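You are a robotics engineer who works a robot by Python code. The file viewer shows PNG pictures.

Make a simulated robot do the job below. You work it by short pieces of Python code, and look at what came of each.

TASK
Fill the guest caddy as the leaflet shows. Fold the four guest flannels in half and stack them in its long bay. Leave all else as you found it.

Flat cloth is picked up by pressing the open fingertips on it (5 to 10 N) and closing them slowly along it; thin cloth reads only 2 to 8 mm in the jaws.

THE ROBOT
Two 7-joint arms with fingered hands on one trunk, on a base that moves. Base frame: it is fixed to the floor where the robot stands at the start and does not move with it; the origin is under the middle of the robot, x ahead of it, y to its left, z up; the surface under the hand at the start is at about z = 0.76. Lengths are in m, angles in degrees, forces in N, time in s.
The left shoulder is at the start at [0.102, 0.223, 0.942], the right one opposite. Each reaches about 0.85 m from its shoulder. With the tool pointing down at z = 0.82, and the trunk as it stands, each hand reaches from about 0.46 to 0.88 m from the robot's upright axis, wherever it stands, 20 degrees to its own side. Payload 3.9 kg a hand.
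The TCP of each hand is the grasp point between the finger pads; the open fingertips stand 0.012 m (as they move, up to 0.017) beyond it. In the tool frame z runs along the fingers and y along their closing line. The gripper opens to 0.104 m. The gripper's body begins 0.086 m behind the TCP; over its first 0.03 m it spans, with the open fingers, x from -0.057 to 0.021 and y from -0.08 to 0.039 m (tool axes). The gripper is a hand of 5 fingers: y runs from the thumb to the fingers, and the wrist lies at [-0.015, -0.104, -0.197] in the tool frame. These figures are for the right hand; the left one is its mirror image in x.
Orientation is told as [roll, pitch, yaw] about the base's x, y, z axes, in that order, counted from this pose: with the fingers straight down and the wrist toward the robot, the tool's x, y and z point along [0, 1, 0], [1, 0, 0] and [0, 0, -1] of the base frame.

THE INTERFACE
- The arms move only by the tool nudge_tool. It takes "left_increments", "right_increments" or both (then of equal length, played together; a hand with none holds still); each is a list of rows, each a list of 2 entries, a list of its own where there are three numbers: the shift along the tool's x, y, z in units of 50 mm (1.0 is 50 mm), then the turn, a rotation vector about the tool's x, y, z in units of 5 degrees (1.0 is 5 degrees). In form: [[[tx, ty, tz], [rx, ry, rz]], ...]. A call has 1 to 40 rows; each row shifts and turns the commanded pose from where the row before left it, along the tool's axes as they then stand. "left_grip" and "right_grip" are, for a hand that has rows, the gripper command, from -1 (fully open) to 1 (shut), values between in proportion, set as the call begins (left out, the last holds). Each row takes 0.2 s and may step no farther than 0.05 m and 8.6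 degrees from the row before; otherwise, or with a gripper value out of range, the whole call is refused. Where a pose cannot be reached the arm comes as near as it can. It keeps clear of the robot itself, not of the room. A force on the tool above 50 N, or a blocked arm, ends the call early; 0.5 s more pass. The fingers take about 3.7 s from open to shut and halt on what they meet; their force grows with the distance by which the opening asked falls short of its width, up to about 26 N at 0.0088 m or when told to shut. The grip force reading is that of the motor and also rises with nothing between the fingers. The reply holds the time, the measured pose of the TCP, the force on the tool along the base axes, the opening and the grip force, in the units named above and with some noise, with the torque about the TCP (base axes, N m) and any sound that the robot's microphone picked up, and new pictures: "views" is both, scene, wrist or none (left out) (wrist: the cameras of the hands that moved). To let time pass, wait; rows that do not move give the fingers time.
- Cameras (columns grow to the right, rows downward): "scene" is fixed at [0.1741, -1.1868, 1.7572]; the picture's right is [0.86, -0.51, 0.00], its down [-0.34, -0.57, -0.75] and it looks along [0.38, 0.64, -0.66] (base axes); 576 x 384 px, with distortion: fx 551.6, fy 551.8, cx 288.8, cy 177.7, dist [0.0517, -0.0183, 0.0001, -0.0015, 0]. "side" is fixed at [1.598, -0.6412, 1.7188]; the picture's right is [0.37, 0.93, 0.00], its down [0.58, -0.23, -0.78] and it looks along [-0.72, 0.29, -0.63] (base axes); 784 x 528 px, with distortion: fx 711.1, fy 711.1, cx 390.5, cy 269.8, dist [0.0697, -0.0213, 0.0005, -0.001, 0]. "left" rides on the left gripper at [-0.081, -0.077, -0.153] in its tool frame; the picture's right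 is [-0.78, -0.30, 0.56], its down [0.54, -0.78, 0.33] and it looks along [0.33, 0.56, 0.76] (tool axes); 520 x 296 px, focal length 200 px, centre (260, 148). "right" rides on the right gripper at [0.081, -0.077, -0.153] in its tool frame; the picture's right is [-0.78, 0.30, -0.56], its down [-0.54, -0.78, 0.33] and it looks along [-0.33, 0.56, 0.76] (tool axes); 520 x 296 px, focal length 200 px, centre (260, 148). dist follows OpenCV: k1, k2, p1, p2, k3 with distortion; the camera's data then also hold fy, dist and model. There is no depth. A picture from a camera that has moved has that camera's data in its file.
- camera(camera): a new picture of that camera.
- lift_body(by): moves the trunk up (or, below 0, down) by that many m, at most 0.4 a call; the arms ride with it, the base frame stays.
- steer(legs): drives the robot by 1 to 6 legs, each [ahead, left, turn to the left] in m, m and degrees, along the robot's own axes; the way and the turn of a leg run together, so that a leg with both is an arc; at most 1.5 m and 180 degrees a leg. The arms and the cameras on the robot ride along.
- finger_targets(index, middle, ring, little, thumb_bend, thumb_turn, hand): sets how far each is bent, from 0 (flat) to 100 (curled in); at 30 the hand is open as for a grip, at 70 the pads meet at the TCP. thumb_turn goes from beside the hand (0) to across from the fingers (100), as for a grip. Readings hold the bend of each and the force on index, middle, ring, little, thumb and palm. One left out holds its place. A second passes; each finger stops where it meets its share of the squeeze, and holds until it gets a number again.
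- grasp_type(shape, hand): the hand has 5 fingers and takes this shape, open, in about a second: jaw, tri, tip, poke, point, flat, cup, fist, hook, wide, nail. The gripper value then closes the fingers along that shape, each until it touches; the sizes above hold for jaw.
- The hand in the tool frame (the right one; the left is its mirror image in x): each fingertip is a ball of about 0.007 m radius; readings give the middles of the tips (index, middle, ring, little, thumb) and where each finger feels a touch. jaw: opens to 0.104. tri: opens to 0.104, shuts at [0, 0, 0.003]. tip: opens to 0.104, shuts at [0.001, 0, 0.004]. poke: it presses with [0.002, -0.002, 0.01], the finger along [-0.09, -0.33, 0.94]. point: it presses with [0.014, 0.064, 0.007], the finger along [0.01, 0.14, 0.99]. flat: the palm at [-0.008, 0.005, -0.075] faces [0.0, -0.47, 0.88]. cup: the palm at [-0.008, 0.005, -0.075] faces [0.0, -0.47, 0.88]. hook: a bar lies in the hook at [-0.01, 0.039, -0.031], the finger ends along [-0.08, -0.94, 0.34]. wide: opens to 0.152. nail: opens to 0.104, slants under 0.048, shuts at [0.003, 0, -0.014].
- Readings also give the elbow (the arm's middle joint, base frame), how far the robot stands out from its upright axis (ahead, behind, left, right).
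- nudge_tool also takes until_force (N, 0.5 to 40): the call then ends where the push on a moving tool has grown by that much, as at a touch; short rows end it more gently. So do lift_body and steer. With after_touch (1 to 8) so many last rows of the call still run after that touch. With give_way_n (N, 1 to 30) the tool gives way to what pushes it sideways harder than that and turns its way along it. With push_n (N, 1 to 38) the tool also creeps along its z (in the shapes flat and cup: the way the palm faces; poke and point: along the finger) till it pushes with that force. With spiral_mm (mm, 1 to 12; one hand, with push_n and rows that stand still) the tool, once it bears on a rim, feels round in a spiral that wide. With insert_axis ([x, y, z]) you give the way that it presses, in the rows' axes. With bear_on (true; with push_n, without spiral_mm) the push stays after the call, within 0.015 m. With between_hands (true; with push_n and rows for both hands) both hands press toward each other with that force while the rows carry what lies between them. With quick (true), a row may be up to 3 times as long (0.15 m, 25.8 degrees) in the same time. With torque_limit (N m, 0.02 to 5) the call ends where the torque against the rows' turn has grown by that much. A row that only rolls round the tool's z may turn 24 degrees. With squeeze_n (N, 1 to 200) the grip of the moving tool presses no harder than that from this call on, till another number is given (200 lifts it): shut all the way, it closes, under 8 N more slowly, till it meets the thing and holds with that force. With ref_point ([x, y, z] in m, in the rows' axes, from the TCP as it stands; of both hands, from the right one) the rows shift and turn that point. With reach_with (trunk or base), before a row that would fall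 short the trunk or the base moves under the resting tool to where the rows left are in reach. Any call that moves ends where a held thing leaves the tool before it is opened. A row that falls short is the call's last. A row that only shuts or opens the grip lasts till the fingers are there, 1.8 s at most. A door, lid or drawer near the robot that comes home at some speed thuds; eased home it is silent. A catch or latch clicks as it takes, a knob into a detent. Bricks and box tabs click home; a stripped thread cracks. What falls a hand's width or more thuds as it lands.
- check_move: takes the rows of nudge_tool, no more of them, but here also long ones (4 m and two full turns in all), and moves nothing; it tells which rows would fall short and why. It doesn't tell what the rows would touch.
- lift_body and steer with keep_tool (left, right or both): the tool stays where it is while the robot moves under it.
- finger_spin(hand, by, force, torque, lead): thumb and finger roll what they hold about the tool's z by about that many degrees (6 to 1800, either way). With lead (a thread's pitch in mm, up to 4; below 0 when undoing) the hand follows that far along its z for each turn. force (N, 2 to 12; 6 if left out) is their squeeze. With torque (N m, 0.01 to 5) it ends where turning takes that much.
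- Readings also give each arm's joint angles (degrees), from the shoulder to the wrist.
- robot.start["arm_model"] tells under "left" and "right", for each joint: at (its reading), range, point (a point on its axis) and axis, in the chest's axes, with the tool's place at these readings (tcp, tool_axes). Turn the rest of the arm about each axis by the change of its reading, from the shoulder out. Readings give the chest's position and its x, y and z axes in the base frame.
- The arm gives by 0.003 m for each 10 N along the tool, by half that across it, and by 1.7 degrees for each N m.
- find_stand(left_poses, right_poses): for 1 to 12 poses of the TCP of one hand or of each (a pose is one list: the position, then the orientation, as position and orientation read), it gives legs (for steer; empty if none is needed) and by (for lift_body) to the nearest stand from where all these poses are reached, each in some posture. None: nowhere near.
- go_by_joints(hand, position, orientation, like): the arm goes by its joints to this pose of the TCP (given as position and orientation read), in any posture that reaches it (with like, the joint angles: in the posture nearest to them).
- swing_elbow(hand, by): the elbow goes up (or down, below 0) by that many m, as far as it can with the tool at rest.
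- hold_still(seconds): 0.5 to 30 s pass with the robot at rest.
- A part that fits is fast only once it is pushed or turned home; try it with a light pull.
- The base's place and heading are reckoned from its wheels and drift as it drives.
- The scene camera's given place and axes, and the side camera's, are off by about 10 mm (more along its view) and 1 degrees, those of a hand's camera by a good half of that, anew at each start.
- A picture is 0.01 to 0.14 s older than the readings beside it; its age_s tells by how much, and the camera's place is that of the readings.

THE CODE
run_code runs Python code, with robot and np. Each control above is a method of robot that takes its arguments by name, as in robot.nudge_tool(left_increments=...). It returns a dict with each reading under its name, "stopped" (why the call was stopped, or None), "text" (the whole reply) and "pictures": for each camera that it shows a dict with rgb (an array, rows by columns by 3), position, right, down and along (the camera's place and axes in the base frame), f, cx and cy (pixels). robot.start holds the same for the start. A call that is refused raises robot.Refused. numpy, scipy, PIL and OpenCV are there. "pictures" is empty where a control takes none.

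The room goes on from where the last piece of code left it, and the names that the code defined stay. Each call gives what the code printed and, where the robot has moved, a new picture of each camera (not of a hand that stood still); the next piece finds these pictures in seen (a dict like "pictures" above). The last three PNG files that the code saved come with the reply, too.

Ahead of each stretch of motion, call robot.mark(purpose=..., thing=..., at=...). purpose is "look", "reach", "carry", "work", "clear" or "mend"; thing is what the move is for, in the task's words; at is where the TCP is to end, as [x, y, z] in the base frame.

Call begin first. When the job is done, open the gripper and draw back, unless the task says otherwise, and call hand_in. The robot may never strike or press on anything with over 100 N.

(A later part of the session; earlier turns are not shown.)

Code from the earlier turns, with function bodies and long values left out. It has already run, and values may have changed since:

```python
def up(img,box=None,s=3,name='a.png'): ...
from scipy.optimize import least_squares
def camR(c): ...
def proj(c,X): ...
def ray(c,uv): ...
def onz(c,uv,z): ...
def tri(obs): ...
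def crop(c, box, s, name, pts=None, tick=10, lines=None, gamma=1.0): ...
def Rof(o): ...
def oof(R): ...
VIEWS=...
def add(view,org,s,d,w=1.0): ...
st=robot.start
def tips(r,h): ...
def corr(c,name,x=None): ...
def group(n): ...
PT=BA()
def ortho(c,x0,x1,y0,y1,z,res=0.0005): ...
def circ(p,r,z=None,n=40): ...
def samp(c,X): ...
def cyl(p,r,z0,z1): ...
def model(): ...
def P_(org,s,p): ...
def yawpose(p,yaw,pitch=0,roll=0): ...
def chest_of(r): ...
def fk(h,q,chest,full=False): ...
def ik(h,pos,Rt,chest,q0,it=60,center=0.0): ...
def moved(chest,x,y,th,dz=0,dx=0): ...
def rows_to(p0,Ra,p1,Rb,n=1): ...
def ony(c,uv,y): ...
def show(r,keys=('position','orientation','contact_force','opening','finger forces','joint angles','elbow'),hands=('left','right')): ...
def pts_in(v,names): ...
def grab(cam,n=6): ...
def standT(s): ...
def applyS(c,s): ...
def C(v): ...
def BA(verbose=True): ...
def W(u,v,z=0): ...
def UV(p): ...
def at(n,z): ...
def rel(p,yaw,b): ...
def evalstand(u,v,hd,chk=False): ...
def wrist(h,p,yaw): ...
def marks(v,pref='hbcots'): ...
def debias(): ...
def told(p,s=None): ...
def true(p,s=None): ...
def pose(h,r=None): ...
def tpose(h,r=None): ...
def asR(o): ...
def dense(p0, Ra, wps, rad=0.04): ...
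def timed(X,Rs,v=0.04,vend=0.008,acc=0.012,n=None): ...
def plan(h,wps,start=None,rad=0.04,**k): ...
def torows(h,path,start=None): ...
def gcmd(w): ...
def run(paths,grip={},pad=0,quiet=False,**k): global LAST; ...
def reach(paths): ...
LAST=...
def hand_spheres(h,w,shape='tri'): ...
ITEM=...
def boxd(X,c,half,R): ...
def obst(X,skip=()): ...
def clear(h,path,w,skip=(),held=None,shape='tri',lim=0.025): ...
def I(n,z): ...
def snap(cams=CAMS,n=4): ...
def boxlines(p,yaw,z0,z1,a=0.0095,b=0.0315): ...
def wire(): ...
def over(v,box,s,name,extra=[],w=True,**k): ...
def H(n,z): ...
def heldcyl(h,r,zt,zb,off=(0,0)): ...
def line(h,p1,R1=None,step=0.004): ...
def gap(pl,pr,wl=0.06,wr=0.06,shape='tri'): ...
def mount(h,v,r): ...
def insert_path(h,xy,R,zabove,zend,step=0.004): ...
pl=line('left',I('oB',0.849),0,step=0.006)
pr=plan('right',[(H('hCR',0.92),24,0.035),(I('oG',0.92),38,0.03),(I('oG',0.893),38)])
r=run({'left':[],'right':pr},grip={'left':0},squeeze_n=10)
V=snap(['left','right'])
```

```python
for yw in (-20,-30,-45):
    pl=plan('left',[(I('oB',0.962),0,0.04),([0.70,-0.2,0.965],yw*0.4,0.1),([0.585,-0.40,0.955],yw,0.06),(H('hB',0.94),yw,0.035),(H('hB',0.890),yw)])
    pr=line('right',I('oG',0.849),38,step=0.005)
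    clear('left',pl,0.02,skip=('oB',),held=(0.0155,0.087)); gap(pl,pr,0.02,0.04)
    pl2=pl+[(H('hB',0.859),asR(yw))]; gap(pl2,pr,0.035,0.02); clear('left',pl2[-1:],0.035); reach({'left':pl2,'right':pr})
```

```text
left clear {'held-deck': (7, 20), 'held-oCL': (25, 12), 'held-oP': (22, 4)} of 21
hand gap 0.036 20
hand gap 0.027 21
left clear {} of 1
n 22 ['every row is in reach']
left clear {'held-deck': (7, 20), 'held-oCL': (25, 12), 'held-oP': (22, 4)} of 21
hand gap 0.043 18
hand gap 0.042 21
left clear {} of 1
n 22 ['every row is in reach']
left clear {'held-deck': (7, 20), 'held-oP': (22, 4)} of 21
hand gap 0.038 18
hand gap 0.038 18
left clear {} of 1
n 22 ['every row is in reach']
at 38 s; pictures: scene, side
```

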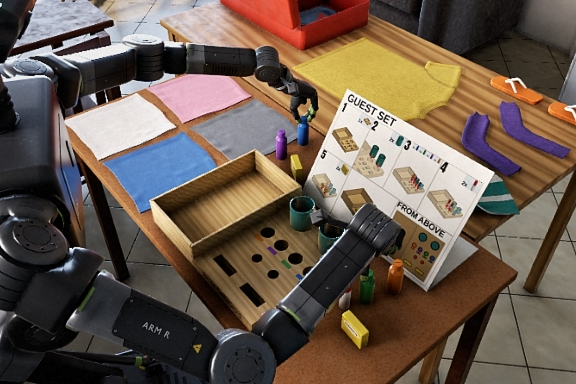

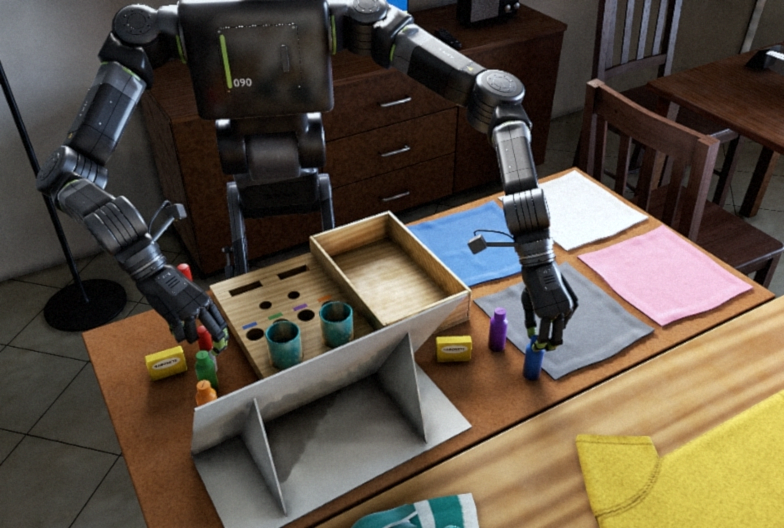

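```python
yw=-30
pl=plan('left',[(I('oB',0.965),0,0.04),([0.70,-0.2,0.968],yw*0.4,0.1),([0.58,-0.40,0.955],yw,0.06),(H('hB',0.935),yw,0.03),(H('hB',0.890),yw)])
pr=line('right',I('oG',0.849),38,step=0.005)
robot.mark(purpose='carry',thing='blue bottle',at=list(H('hB',0.859)))
run({'left':pl,'right':pr},grip={'right':0.04})
V=snap(['left','right','side'])
E=heldcyl('left',0.0155,0.087,0.087)+heldcyl('left',0.01,-0.004,-0.004)
over(V['left'],(230,130,390,280),7,'a.png',E); over(V['right'],(170,130,330,250),7,'b.png'); over(V['side'],(220,270,310,360),10,'c.png',E)
```

```text
rows 21 t 43.7 stopped: None []
  left [ 0.6037 -0.5246  0.8896] [  0.    0.2 -30.2] err [-2.2  2.1 -0.4] F [-0.1, 0.0, -0.7] T [-0.02, -0.02, 0.01] open 0.0132 ff [4.1, 5.0, 0.0, 0.1, 8.8, 0.0] q [73.4, 13.5, -85.9, 94.3, 38.9, -74.4, 66.3]
  right [ 0.6845 -0.6281  0.8495] [-0.1 -0.2 37.8] err [ 0.4 -0.3  0.5] F [0.0, -0.2, 0.2] T [0.02, 0.01, 0.01] open 0.0402 ff [0.1, 0.0, 0.1, 0.1, 0.0, 0.0] q [52.0, 25.8, -42.4, 71.1, 62.7, -66.0, -25.9]
{'left': 'left9', 'right': 'right9', 'side': 'side9'}
at 44 s; pictures: scene, right, left, side, a.png, b.png, c.png
```

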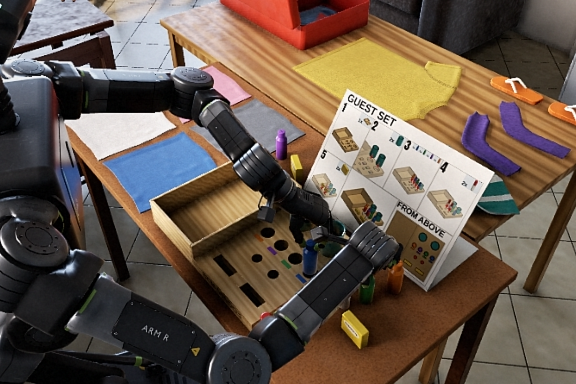

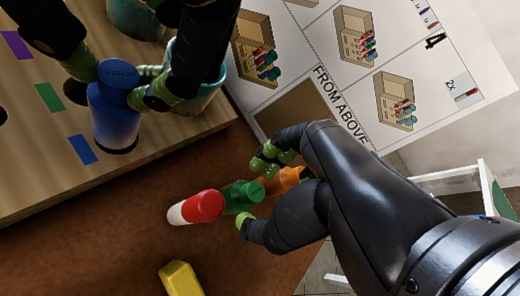

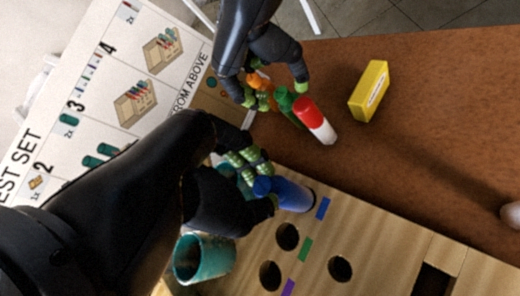

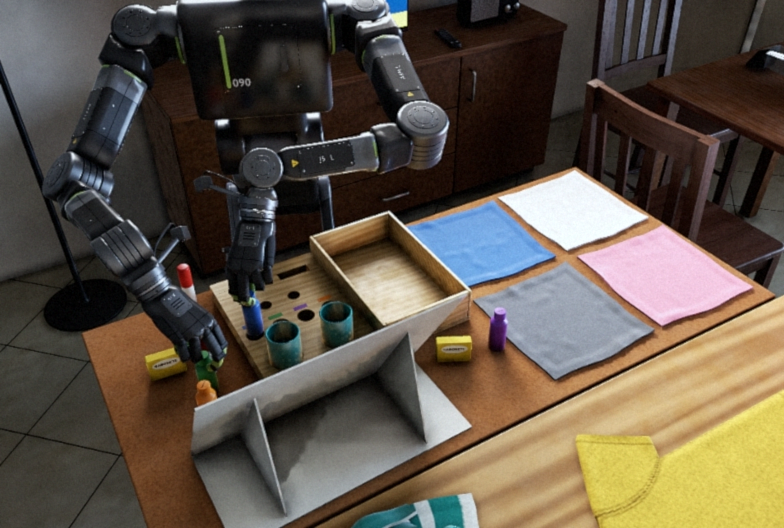

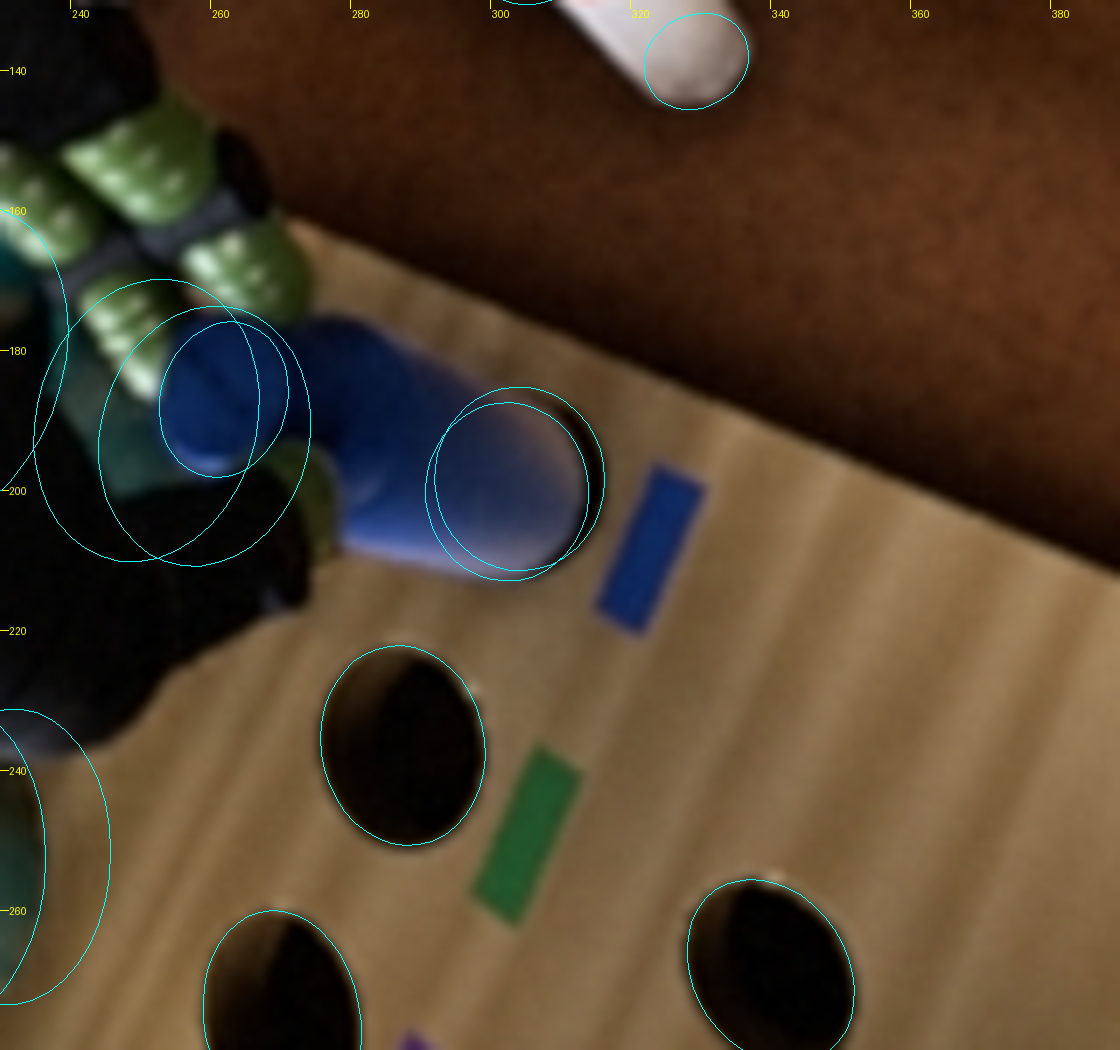

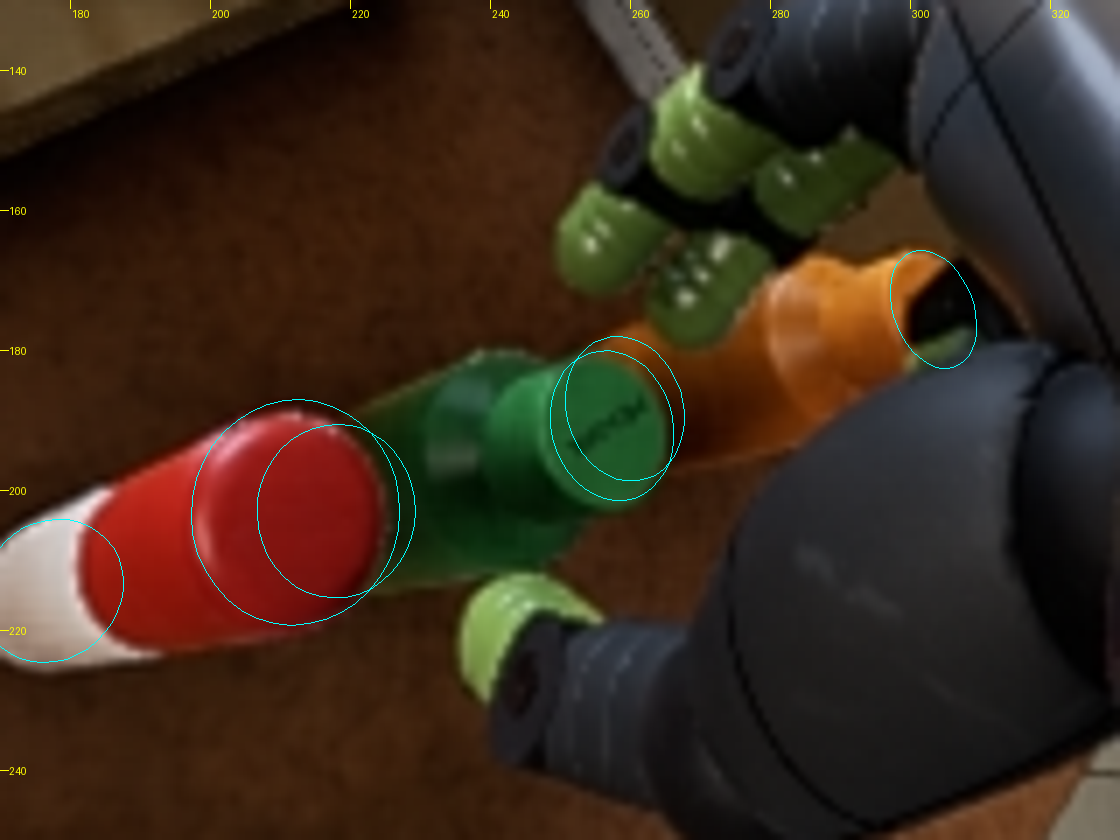

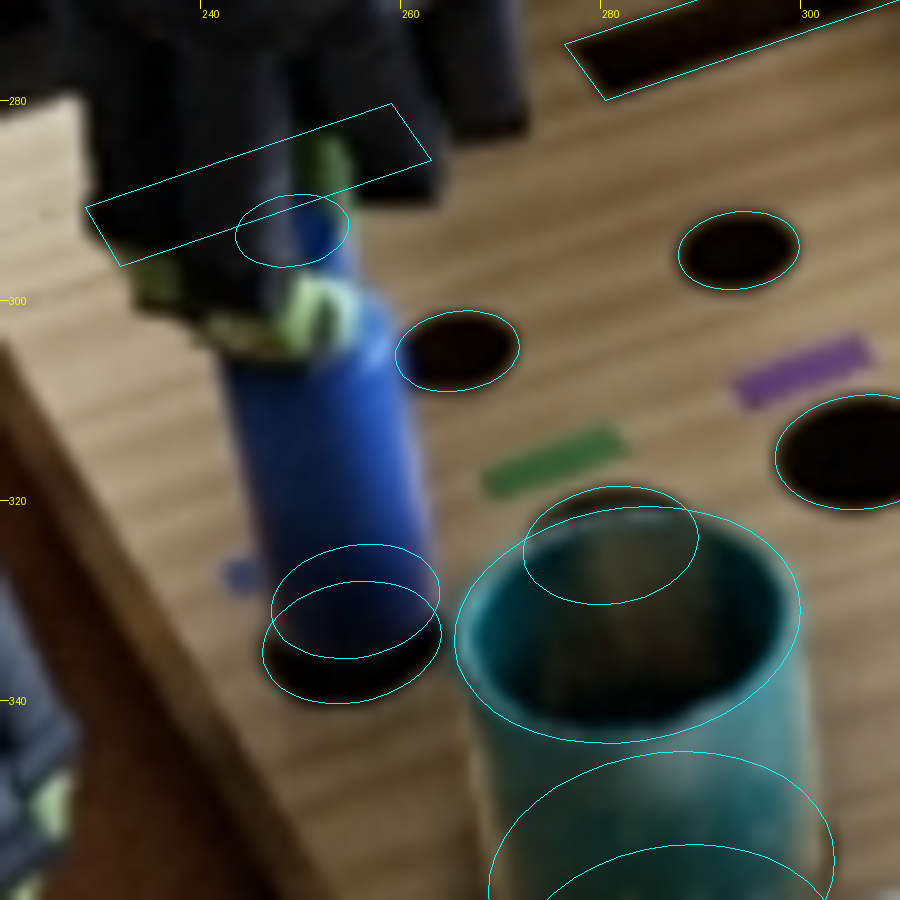

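```python
r=run({'left':insert_path('left',H('hB',0)+[0.0002,-0.0002,0],-30,0.886,0.851),'right':[]},grip={'right':0},squeeze_n=10,until_force=2.5)
print(r['right_fingertips'],r['right_touch'])
```

```text
rows 11 t 46.4 stopped: stopped in row 11 (left hand): the force on the tool changed by as much as was asked; the commanded pose now lies on the row's line, as far along as the tool got []
  left [ 0.6064 -0.5271  0.8591] [  0.   -0.1 -30.2] err [ 0.3 -0.2  9.1] F [-0.4, 0.4, 0.4] T [-0.03, 0.01, -0.01] open 0.0134 ff [4.5, 5.2, 0.0, 0.1, 9.4, 0.0] q [70.9, 12.8, -88.1, 91.4, 35.8, -70.9, 67.2]
  right [ 0.6842 -0.6276  0.8493] [-0.1 -0.2 37.8] err None F [-0.3, 0.0, 0.4] T [-0.03, 0.0, -0.01] open 0.0128 ff [3.7, 3.2, 0.1, 0.1, 7.7, 0.0] q [51.9, 25.7, -42.4, 71.0, 62.7, -65.9, -25.9]
[[0.0088, 0.0114, 0.0042], [-0.0096, 0.0114, 0.0046], [-0.0246, -0.0063, -0.0651], [-0.0373, -0.0058, -0.07], [0.0004, -0.0164, 0.0033]] [[0.0061, 0.0073, 0.0042], [-0.006, 0.0088, 0.004], None, None, [-0.0013, -0.0116, 0.003]]
at 46 s; pictures: scene, right, left, side
```

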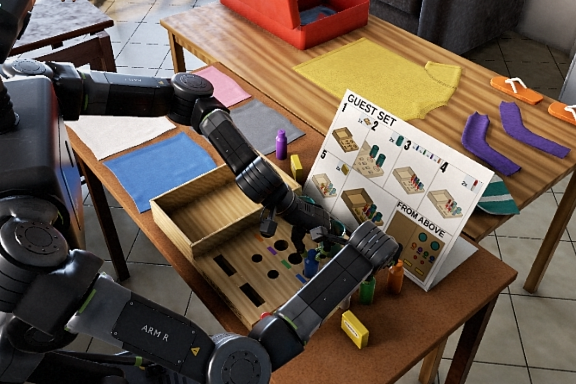

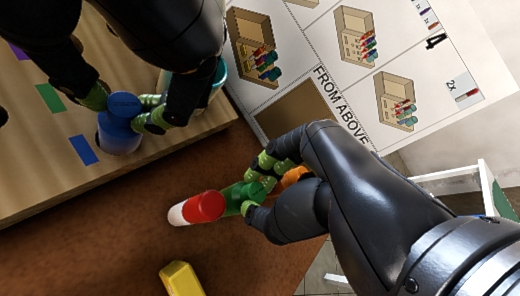

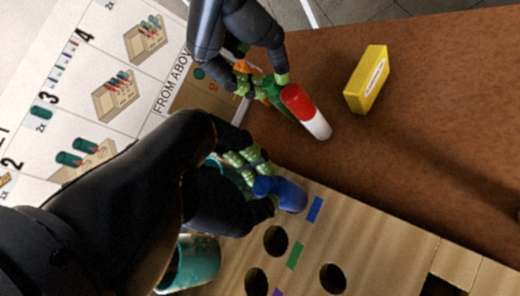

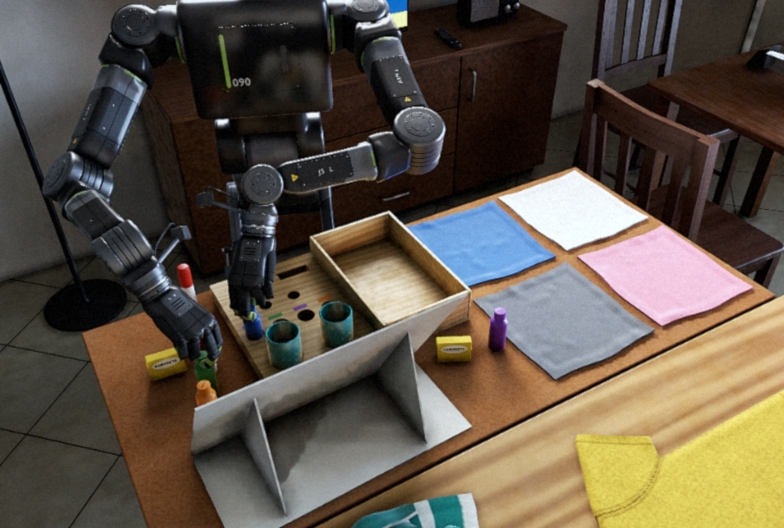

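```python
ITEM['oB']['p']=PT['hB'][:2].copy(); ITEM['oB']['top']=0.863
robot.mark(purpose='clear',thing='blue bottle',at=list(H('hB',0.92)))
run({'left':[]},grip={'left':0.04},pad=1)
def tcp_for(xy,z,yaw,off):
    return np.r_[xy[:2],z]-asR(yaw)@np.array([off[0],off[1],0])
offR=(0,-0.0015)
pl=plan('left',[(H('hB',0.915),-30,0.03),([0.62,-0.33,0.925],-18,0.08),(I('oP',0.915),-5,0.03),(I('oP',0.882),-5)])
pr=plan('right',[(I('oG',0.975),38,0.035),(tcp_for(PT['hG'],0.975,30,offR),30,0.035),(tcp_for(PT['hG'],0.890,30,offR),30)],v=0.03)
clear('left',pl,0.04); clear('right',pr,0.02,skip=('oG',),held=(0.0155,0.087)); gap(pl,pr,0.04,0.02); reach({'left':pl,'right':pr})
```

```text
rows 1 t 48.1 stopped: None []
  left [ 0.6065 -0.527   0.8589] [  0.   -0.2 -30.1] err None F [0.0, 0.1, 0.2] T [-0.02, 0.0, -0.01] open 0.0392 ff [0.1, 0.0, 0.0, 0.0, 0.0, 0.0] q [70.9, 12.8, -88.1, 91.4, 35.7, -70.9, 67.2]
left clear {'oB': (3, 0), 'oP': (14, 16)} of 17
right clear {'oS2': (20, 0), 'held-deck': (7, 13), 'held-oB': (18, 9), 'held-oS2': (21, 3)} of 14
hand gap 0.042 0
n 17 ['every row is in reach']
at 48 s; pictures: scene, left, side
```

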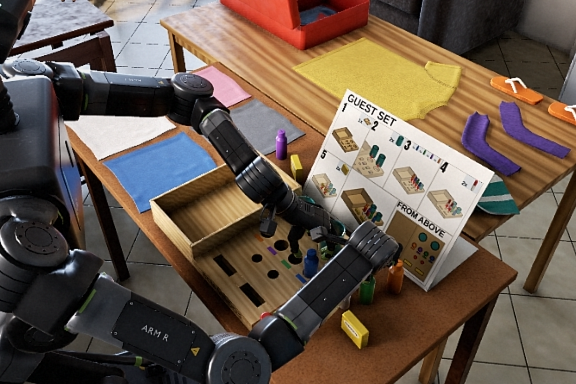

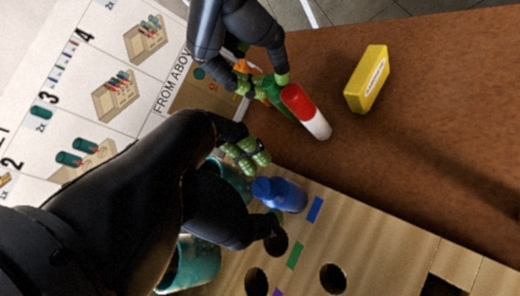

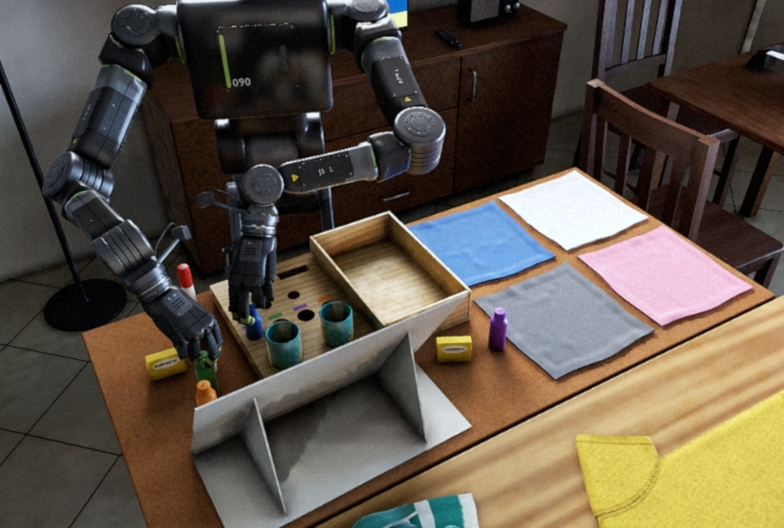

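```python
pr=plan('right',[(I('oG',0.975),38,0.035),(tcp_for(PT['hG'],0.975,30,offR),30,0.035),(tcp_for(PT['hG'],0.890,30,offR),30)],n=len(pl))
robot.mark(purpose='carry',thing='green bottle',at=list(H('hG',0.859)))
run({'left':pl,'right':pr})
V=snap(['left','right','side'])
E=heldcyl('right',0.0155,0.087,0.087,offR)+heldcyl('right',0.0105,-0.004,-0.004,offR)
over(V['right'],(140,130,300,280),7,'a.png',E); over(V['left'],(220,130,380,250),6,'b.png'); over(V['side'],(240,260,330,350),10,'c.png',E)
```

```text
rows 17 t 52.9 stopped: None []
  left [ 0.775  -0.1064  0.882 ] [-0.1  0.4 -5.3] err [-0.2 -0.4 -0. ] F [-0.1, 0.3, -0.2] T [-0.05, -0.03, -0.01] open 0.0392 ff [0.0, 0.0, 0.0, 0.0, 0.0, 0.0] q [70.2, 59.7, -78.6, 85.7, 55.9, -52.4, 42.2]
  right [ 0.5993 -0.4746  0.8898] [ 0.2  0.2 30.1] err [-0.1 -0.2 -0.2] F [-0.1, 0.3, -0.5] T [-0.04, -0.01, -0.02] open 0.0124 ff [5.6, 4.5, 0.0, 0.0, 8.9, 0.1] q [47.6, 21.9, -51.3, 102.8, 41.7, -77.0, 15.6]
{'left': 'left10', 'right': 'right10', 'side': 'side10'}
at 53 s; pictures: scene, right, left, side, a.png, b.png, c.png
```

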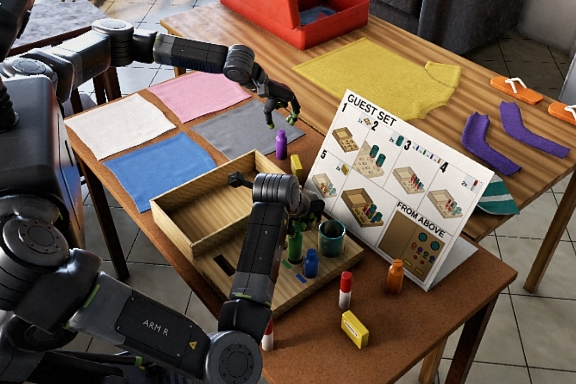

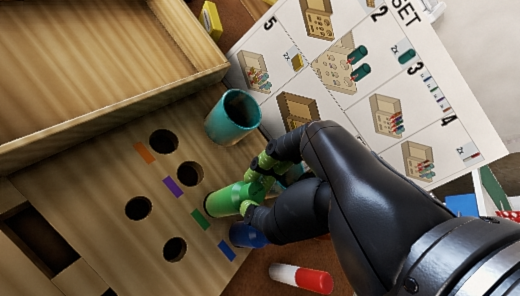

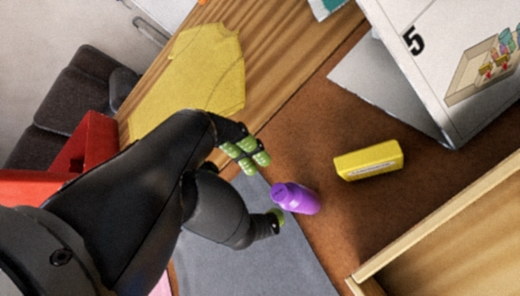

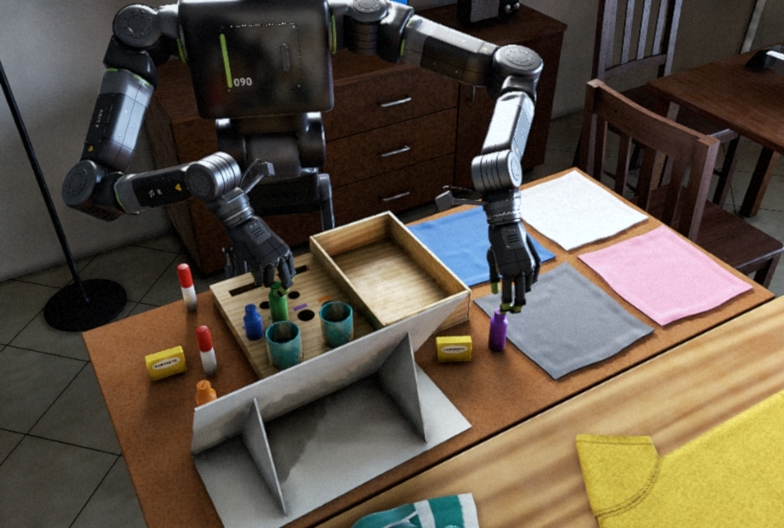

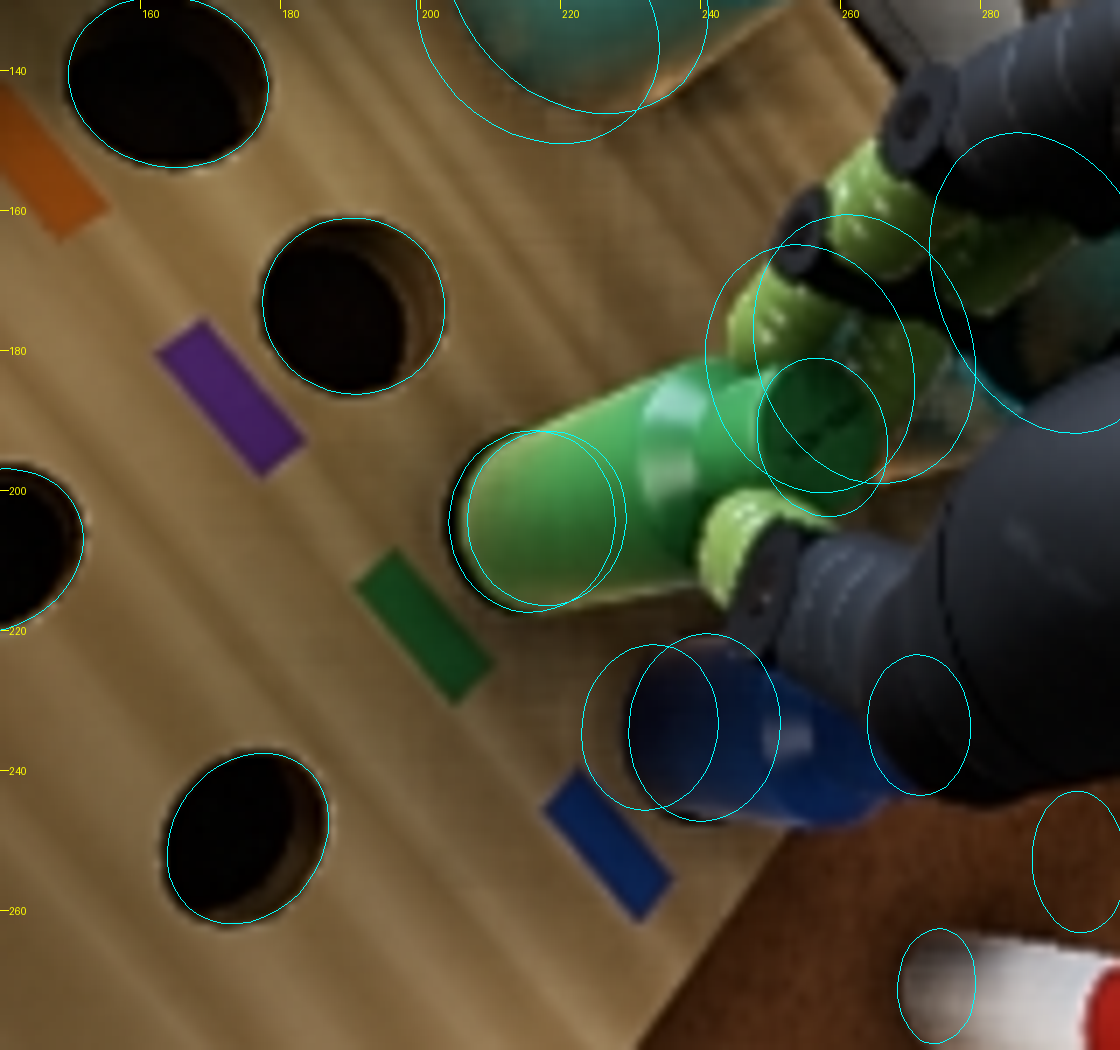

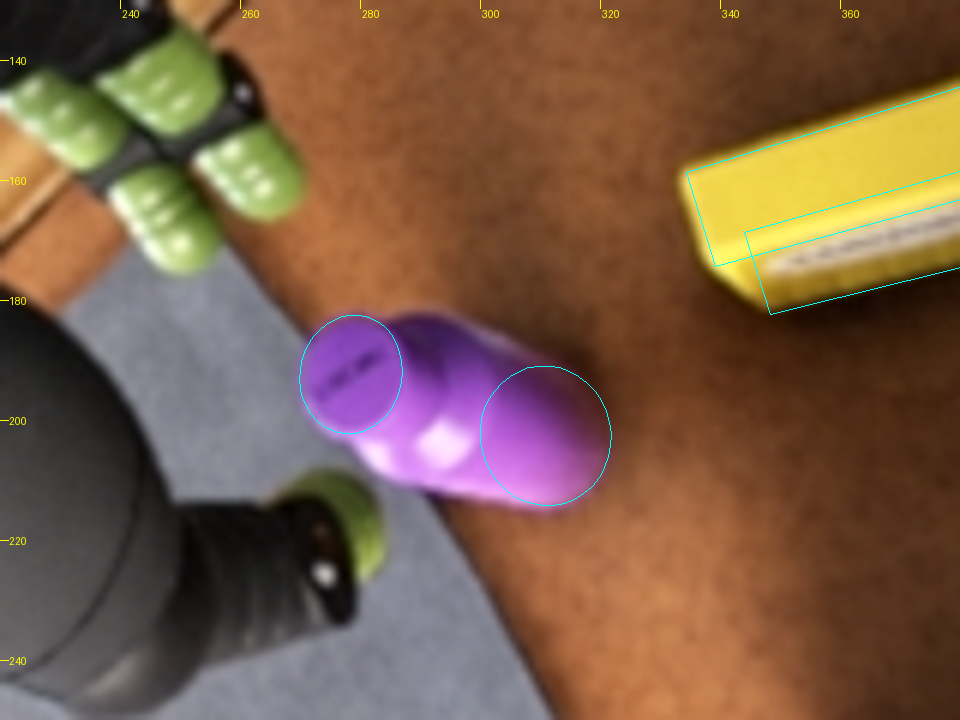

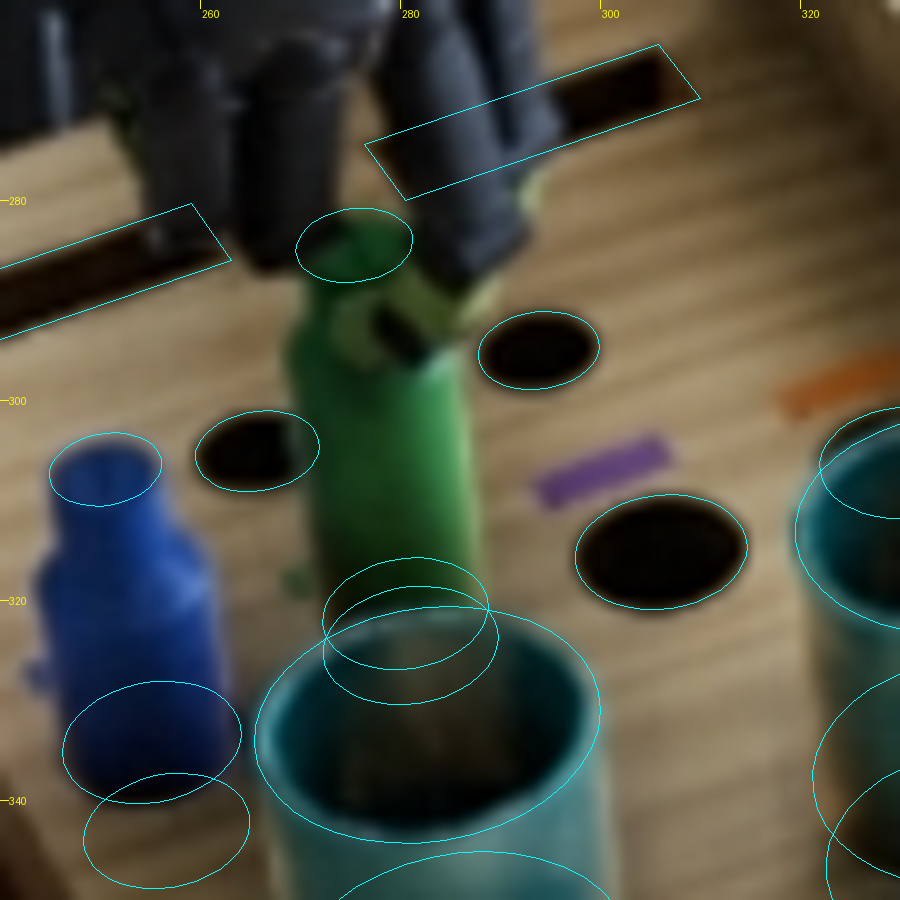

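```python
offR=(0,-0.002)
pr=insert_path('right',tcp_for(PT['hG'],0,30,offR),30,0.886,0.851)
pl=line('left',I('oP',0.8495),-5,step=0.0048)
r=run({'right':pr,'left':pl},until_force=2.5)
```

```text
rows 11 t 55.6 stopped: stopped in row 11 (right hand): the force on the tool changed by as much as was asked; the commanded pose now lies on the row's line, as far along as the tool got []
  right [ 0.6    -0.4738  0.8592] [-0.2  0.1 30.1] err [0.1 0.4 9.2] F [-0.1, 0.3, 0.8] T [-0.06, 0.05, 0.0] open 0.0124 ff [5.7, 4.6, 0.0, 0.1, 9.6, 0.0] q [44.9, 21.8, -52.6, 100.7, 39.1, -73.0, 14.5]
  left [ 0.7757 -0.1059  0.8494] [ 0.1 -0.2 -4.8] err [ 0.5  0.1 -0.1] F [0.0, -0.1, 0.1] T [0.01, 0.0, 0.01] open 0.0392 ff [0.1, 0.0, 0.1, 0.1, 0.0, 0.0] q [66.6, 58.4, -79.0, 83.7, 52.3, -48.6, 44.8]
at 56 s; pictures: scene, right, left, side
```

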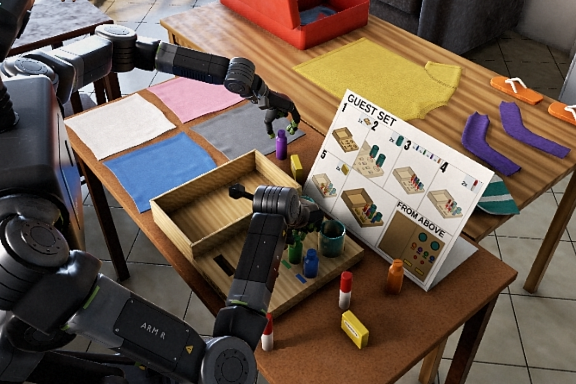

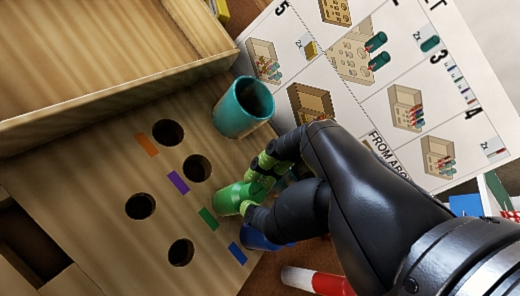

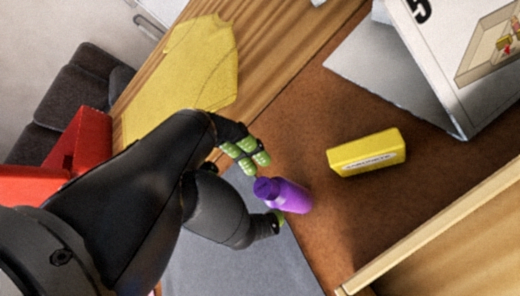

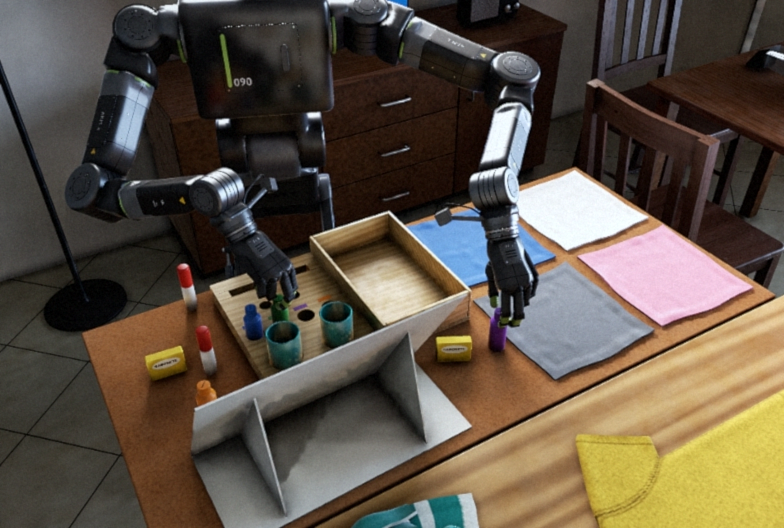

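```python
ITEM['oG']['p']=PT['hG'][:2].copy(); ITEM['oG']['top']=0.863
robot.mark(purpose='clear',thing='green bottle',at=list(H('hG',0.915)))
r=run({'left':[],'right':[]},grip={'left':0,'right':0.04},pad=1,squeeze_n=10)
print(r['left_fingertips'],r['left_touch'])
def inhand(r,h,rad):
    T=np.array([t for t in r[h+'_touch'] if t is not None])[:,:2]; F=np.array(r[h+'_fingertips'])[[0,1,4],:2]
    c=least_squares(lambda c:np.r_[np.linalg.norm(T-c[:2],axis=1)-rad,np.linalg.norm(F-c[:2],axis=1)-c[2],c[0]*1.5],[0,0,rad+0.005]).x
    return c[:2]
offL=inhand(r,'left',0.0103); print(offL)
yw=-25
pl=plan('left',[(I('oP',0.955),-5,0.04),([0.61,-0.29,0.955],-18,0.08),(tcp_for(PT['hP'],0.945,yw,offL),yw,0.035),(tcp_for(PT['hP'],0.89,yw,offL),yw)],v=0.035)
pr=plan('right',[(H('hG',0.915),30,0.03),(I('oO',0.915),20,0.03),(I('oO',0.882),20)])
clear('left',pl,0.02,skip=('oP',),held=(0.0155,0.087)); clear('right',pr,0.04); gap(pl,pr,0.02,0.04); reach({'left':pl,'right':pr+[(I('oO',0.849),asR(20))]})
clear('right',[(I('oO',0.849),asR(20))],0.04); clear('left',[(H('hP',0.859),asR(yw))],0.04)
```

```text
rows 1 t 57.5 stopped: None []
  left [ 0.7756 -0.1056  0.8494] [ 0.1 -0.2 -4.7] err None F [-0.1, 0.0, 0.1] T [0.0, 0.01, 0.0] open 0.0136 ff [4.9, 5.0, 0.1, 0.1, 9.8, 0.0] q [66.6, 58.5, -79.0, 83.7, 52.2, -48.6, 44.8]
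  right [ 0.6    -0.4739  0.8591] [-0.3  0.1 30.1] err None F [0.3, 0.3, 0.3] T [-0.06, 0.06, 0.01] open 0.0396 ff [0.1, 0.1, 0.0, 0.0, 0.0, 0.0] q [44.9, 21.9, -52.6, 100.7, 39.1, -73.0, 14.5]
[[-0.0079, 0.013, 0.004], [0.0085, 0.0132, 0.004], [0.025, -0.007, -0.0613], [0.0364, -0.0072, -0.0669], [-0.0002, -0.0146, 0.0028]] [[-0.0056, 0.0104, 0.0039], [0.0068, 0.0094, 0.0038], None, None, [-0.0003, -0.0085, 0.0033]]
[0.0001 0.0011]
left clear {'oG': (22, 17), 'held-deck': (7, 17), 'held-oG': (22, 15)} of 18
right clear {'oG': (2, 0), 'oO': (16, 10)} of 11
hand gap 0.121 15
n 18 ['every row is in reach']
right clear {'oO': (4, 0)} of 1
left clear {'oG': (11, 0)} of 1
at 58 s; pictures: scene, right, left, side
```

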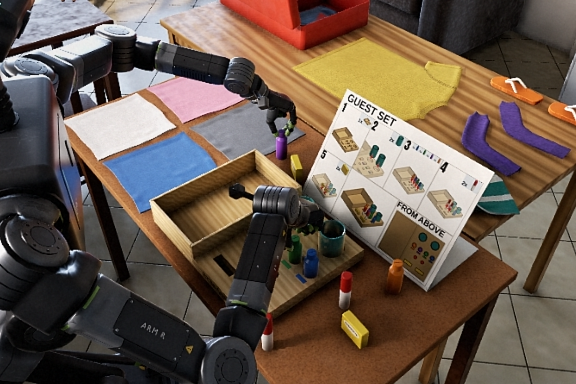

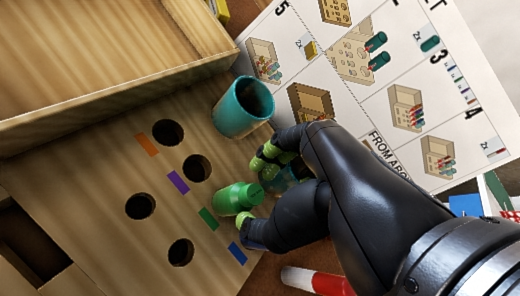

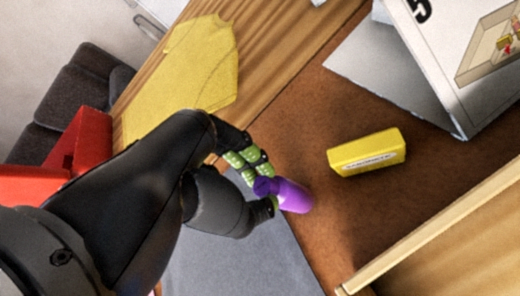

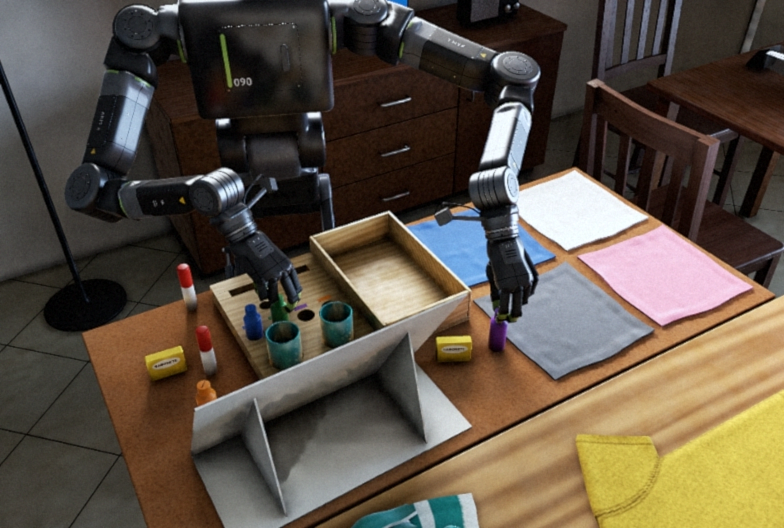

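```python
yw=-15; offL=(0,0.0005)
pl=plan('left',[(I('oP',0.955),-5,0.04),([0.61,-0.29,0.955],-12,0.08),(tcp_for(PT['hP'],0.945,yw,offL),yw,0.035),(tcp_for(PT['hP'],0.89,yw,offL),yw)],v=0.035)
gap(pl,pr,0.02,0.04); reach({'left':pl,'right':pr})
robot.mark(purpose='carry',thing='purple bottle',at=list(H('hP',0.859)))
run({'left':pl,'right':pr})
V=snap(['left','right','side'])
E=heldcyl('left',0.0155,0.087,0.087,offL)+heldcyl('left',0.0105,-0.004,-0.004,offL)
over(V['left'],(230,130,390,280),7,'a.png',E); over(V['right'],(170,130,330,250),6,'b.png'); over(V['side'],(260,250,350,340),10,'c.png',E)
```

```text
hand gap 0.123 15
n 18 ['every row is in reach']
rows 18 t 62.3 stopped: None []
  left [ 0.5902 -0.4238  0.8895] [  0.   -0.1 -15.1] err [ 0.1 -0.3 -0.5] F [0.0, 0.2, -0.5] T [-0.03, 0.0, -0.01] open 0.0134 ff [4.1, 4.9, 0.0, 0.0, 9.5, 0.0] q [71.1, 26.8, -86.1, 111.5, 34.2, -85.7, 81.7]
  right [ 0.7519 -0.6391  0.8817] [ 0.  -0.3 19.7] err [-1.  -1.1 -0.3] F [-0.1, 0.0, 0.0] T [0.0, -0.01, 0.01] open 0.0396 ff [0.1, 0.0, 0.0, 0.0, 0.0, 0.0] q [60.7, 18.4, -43.2, 57.7, 51.9, -63.2, -10.1]
{'left': 'left11', 'right': 'right11', 'side': 'side11'}
at 62 s; pictures: scene, right, left, side, a.png, b.png, c.png
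```

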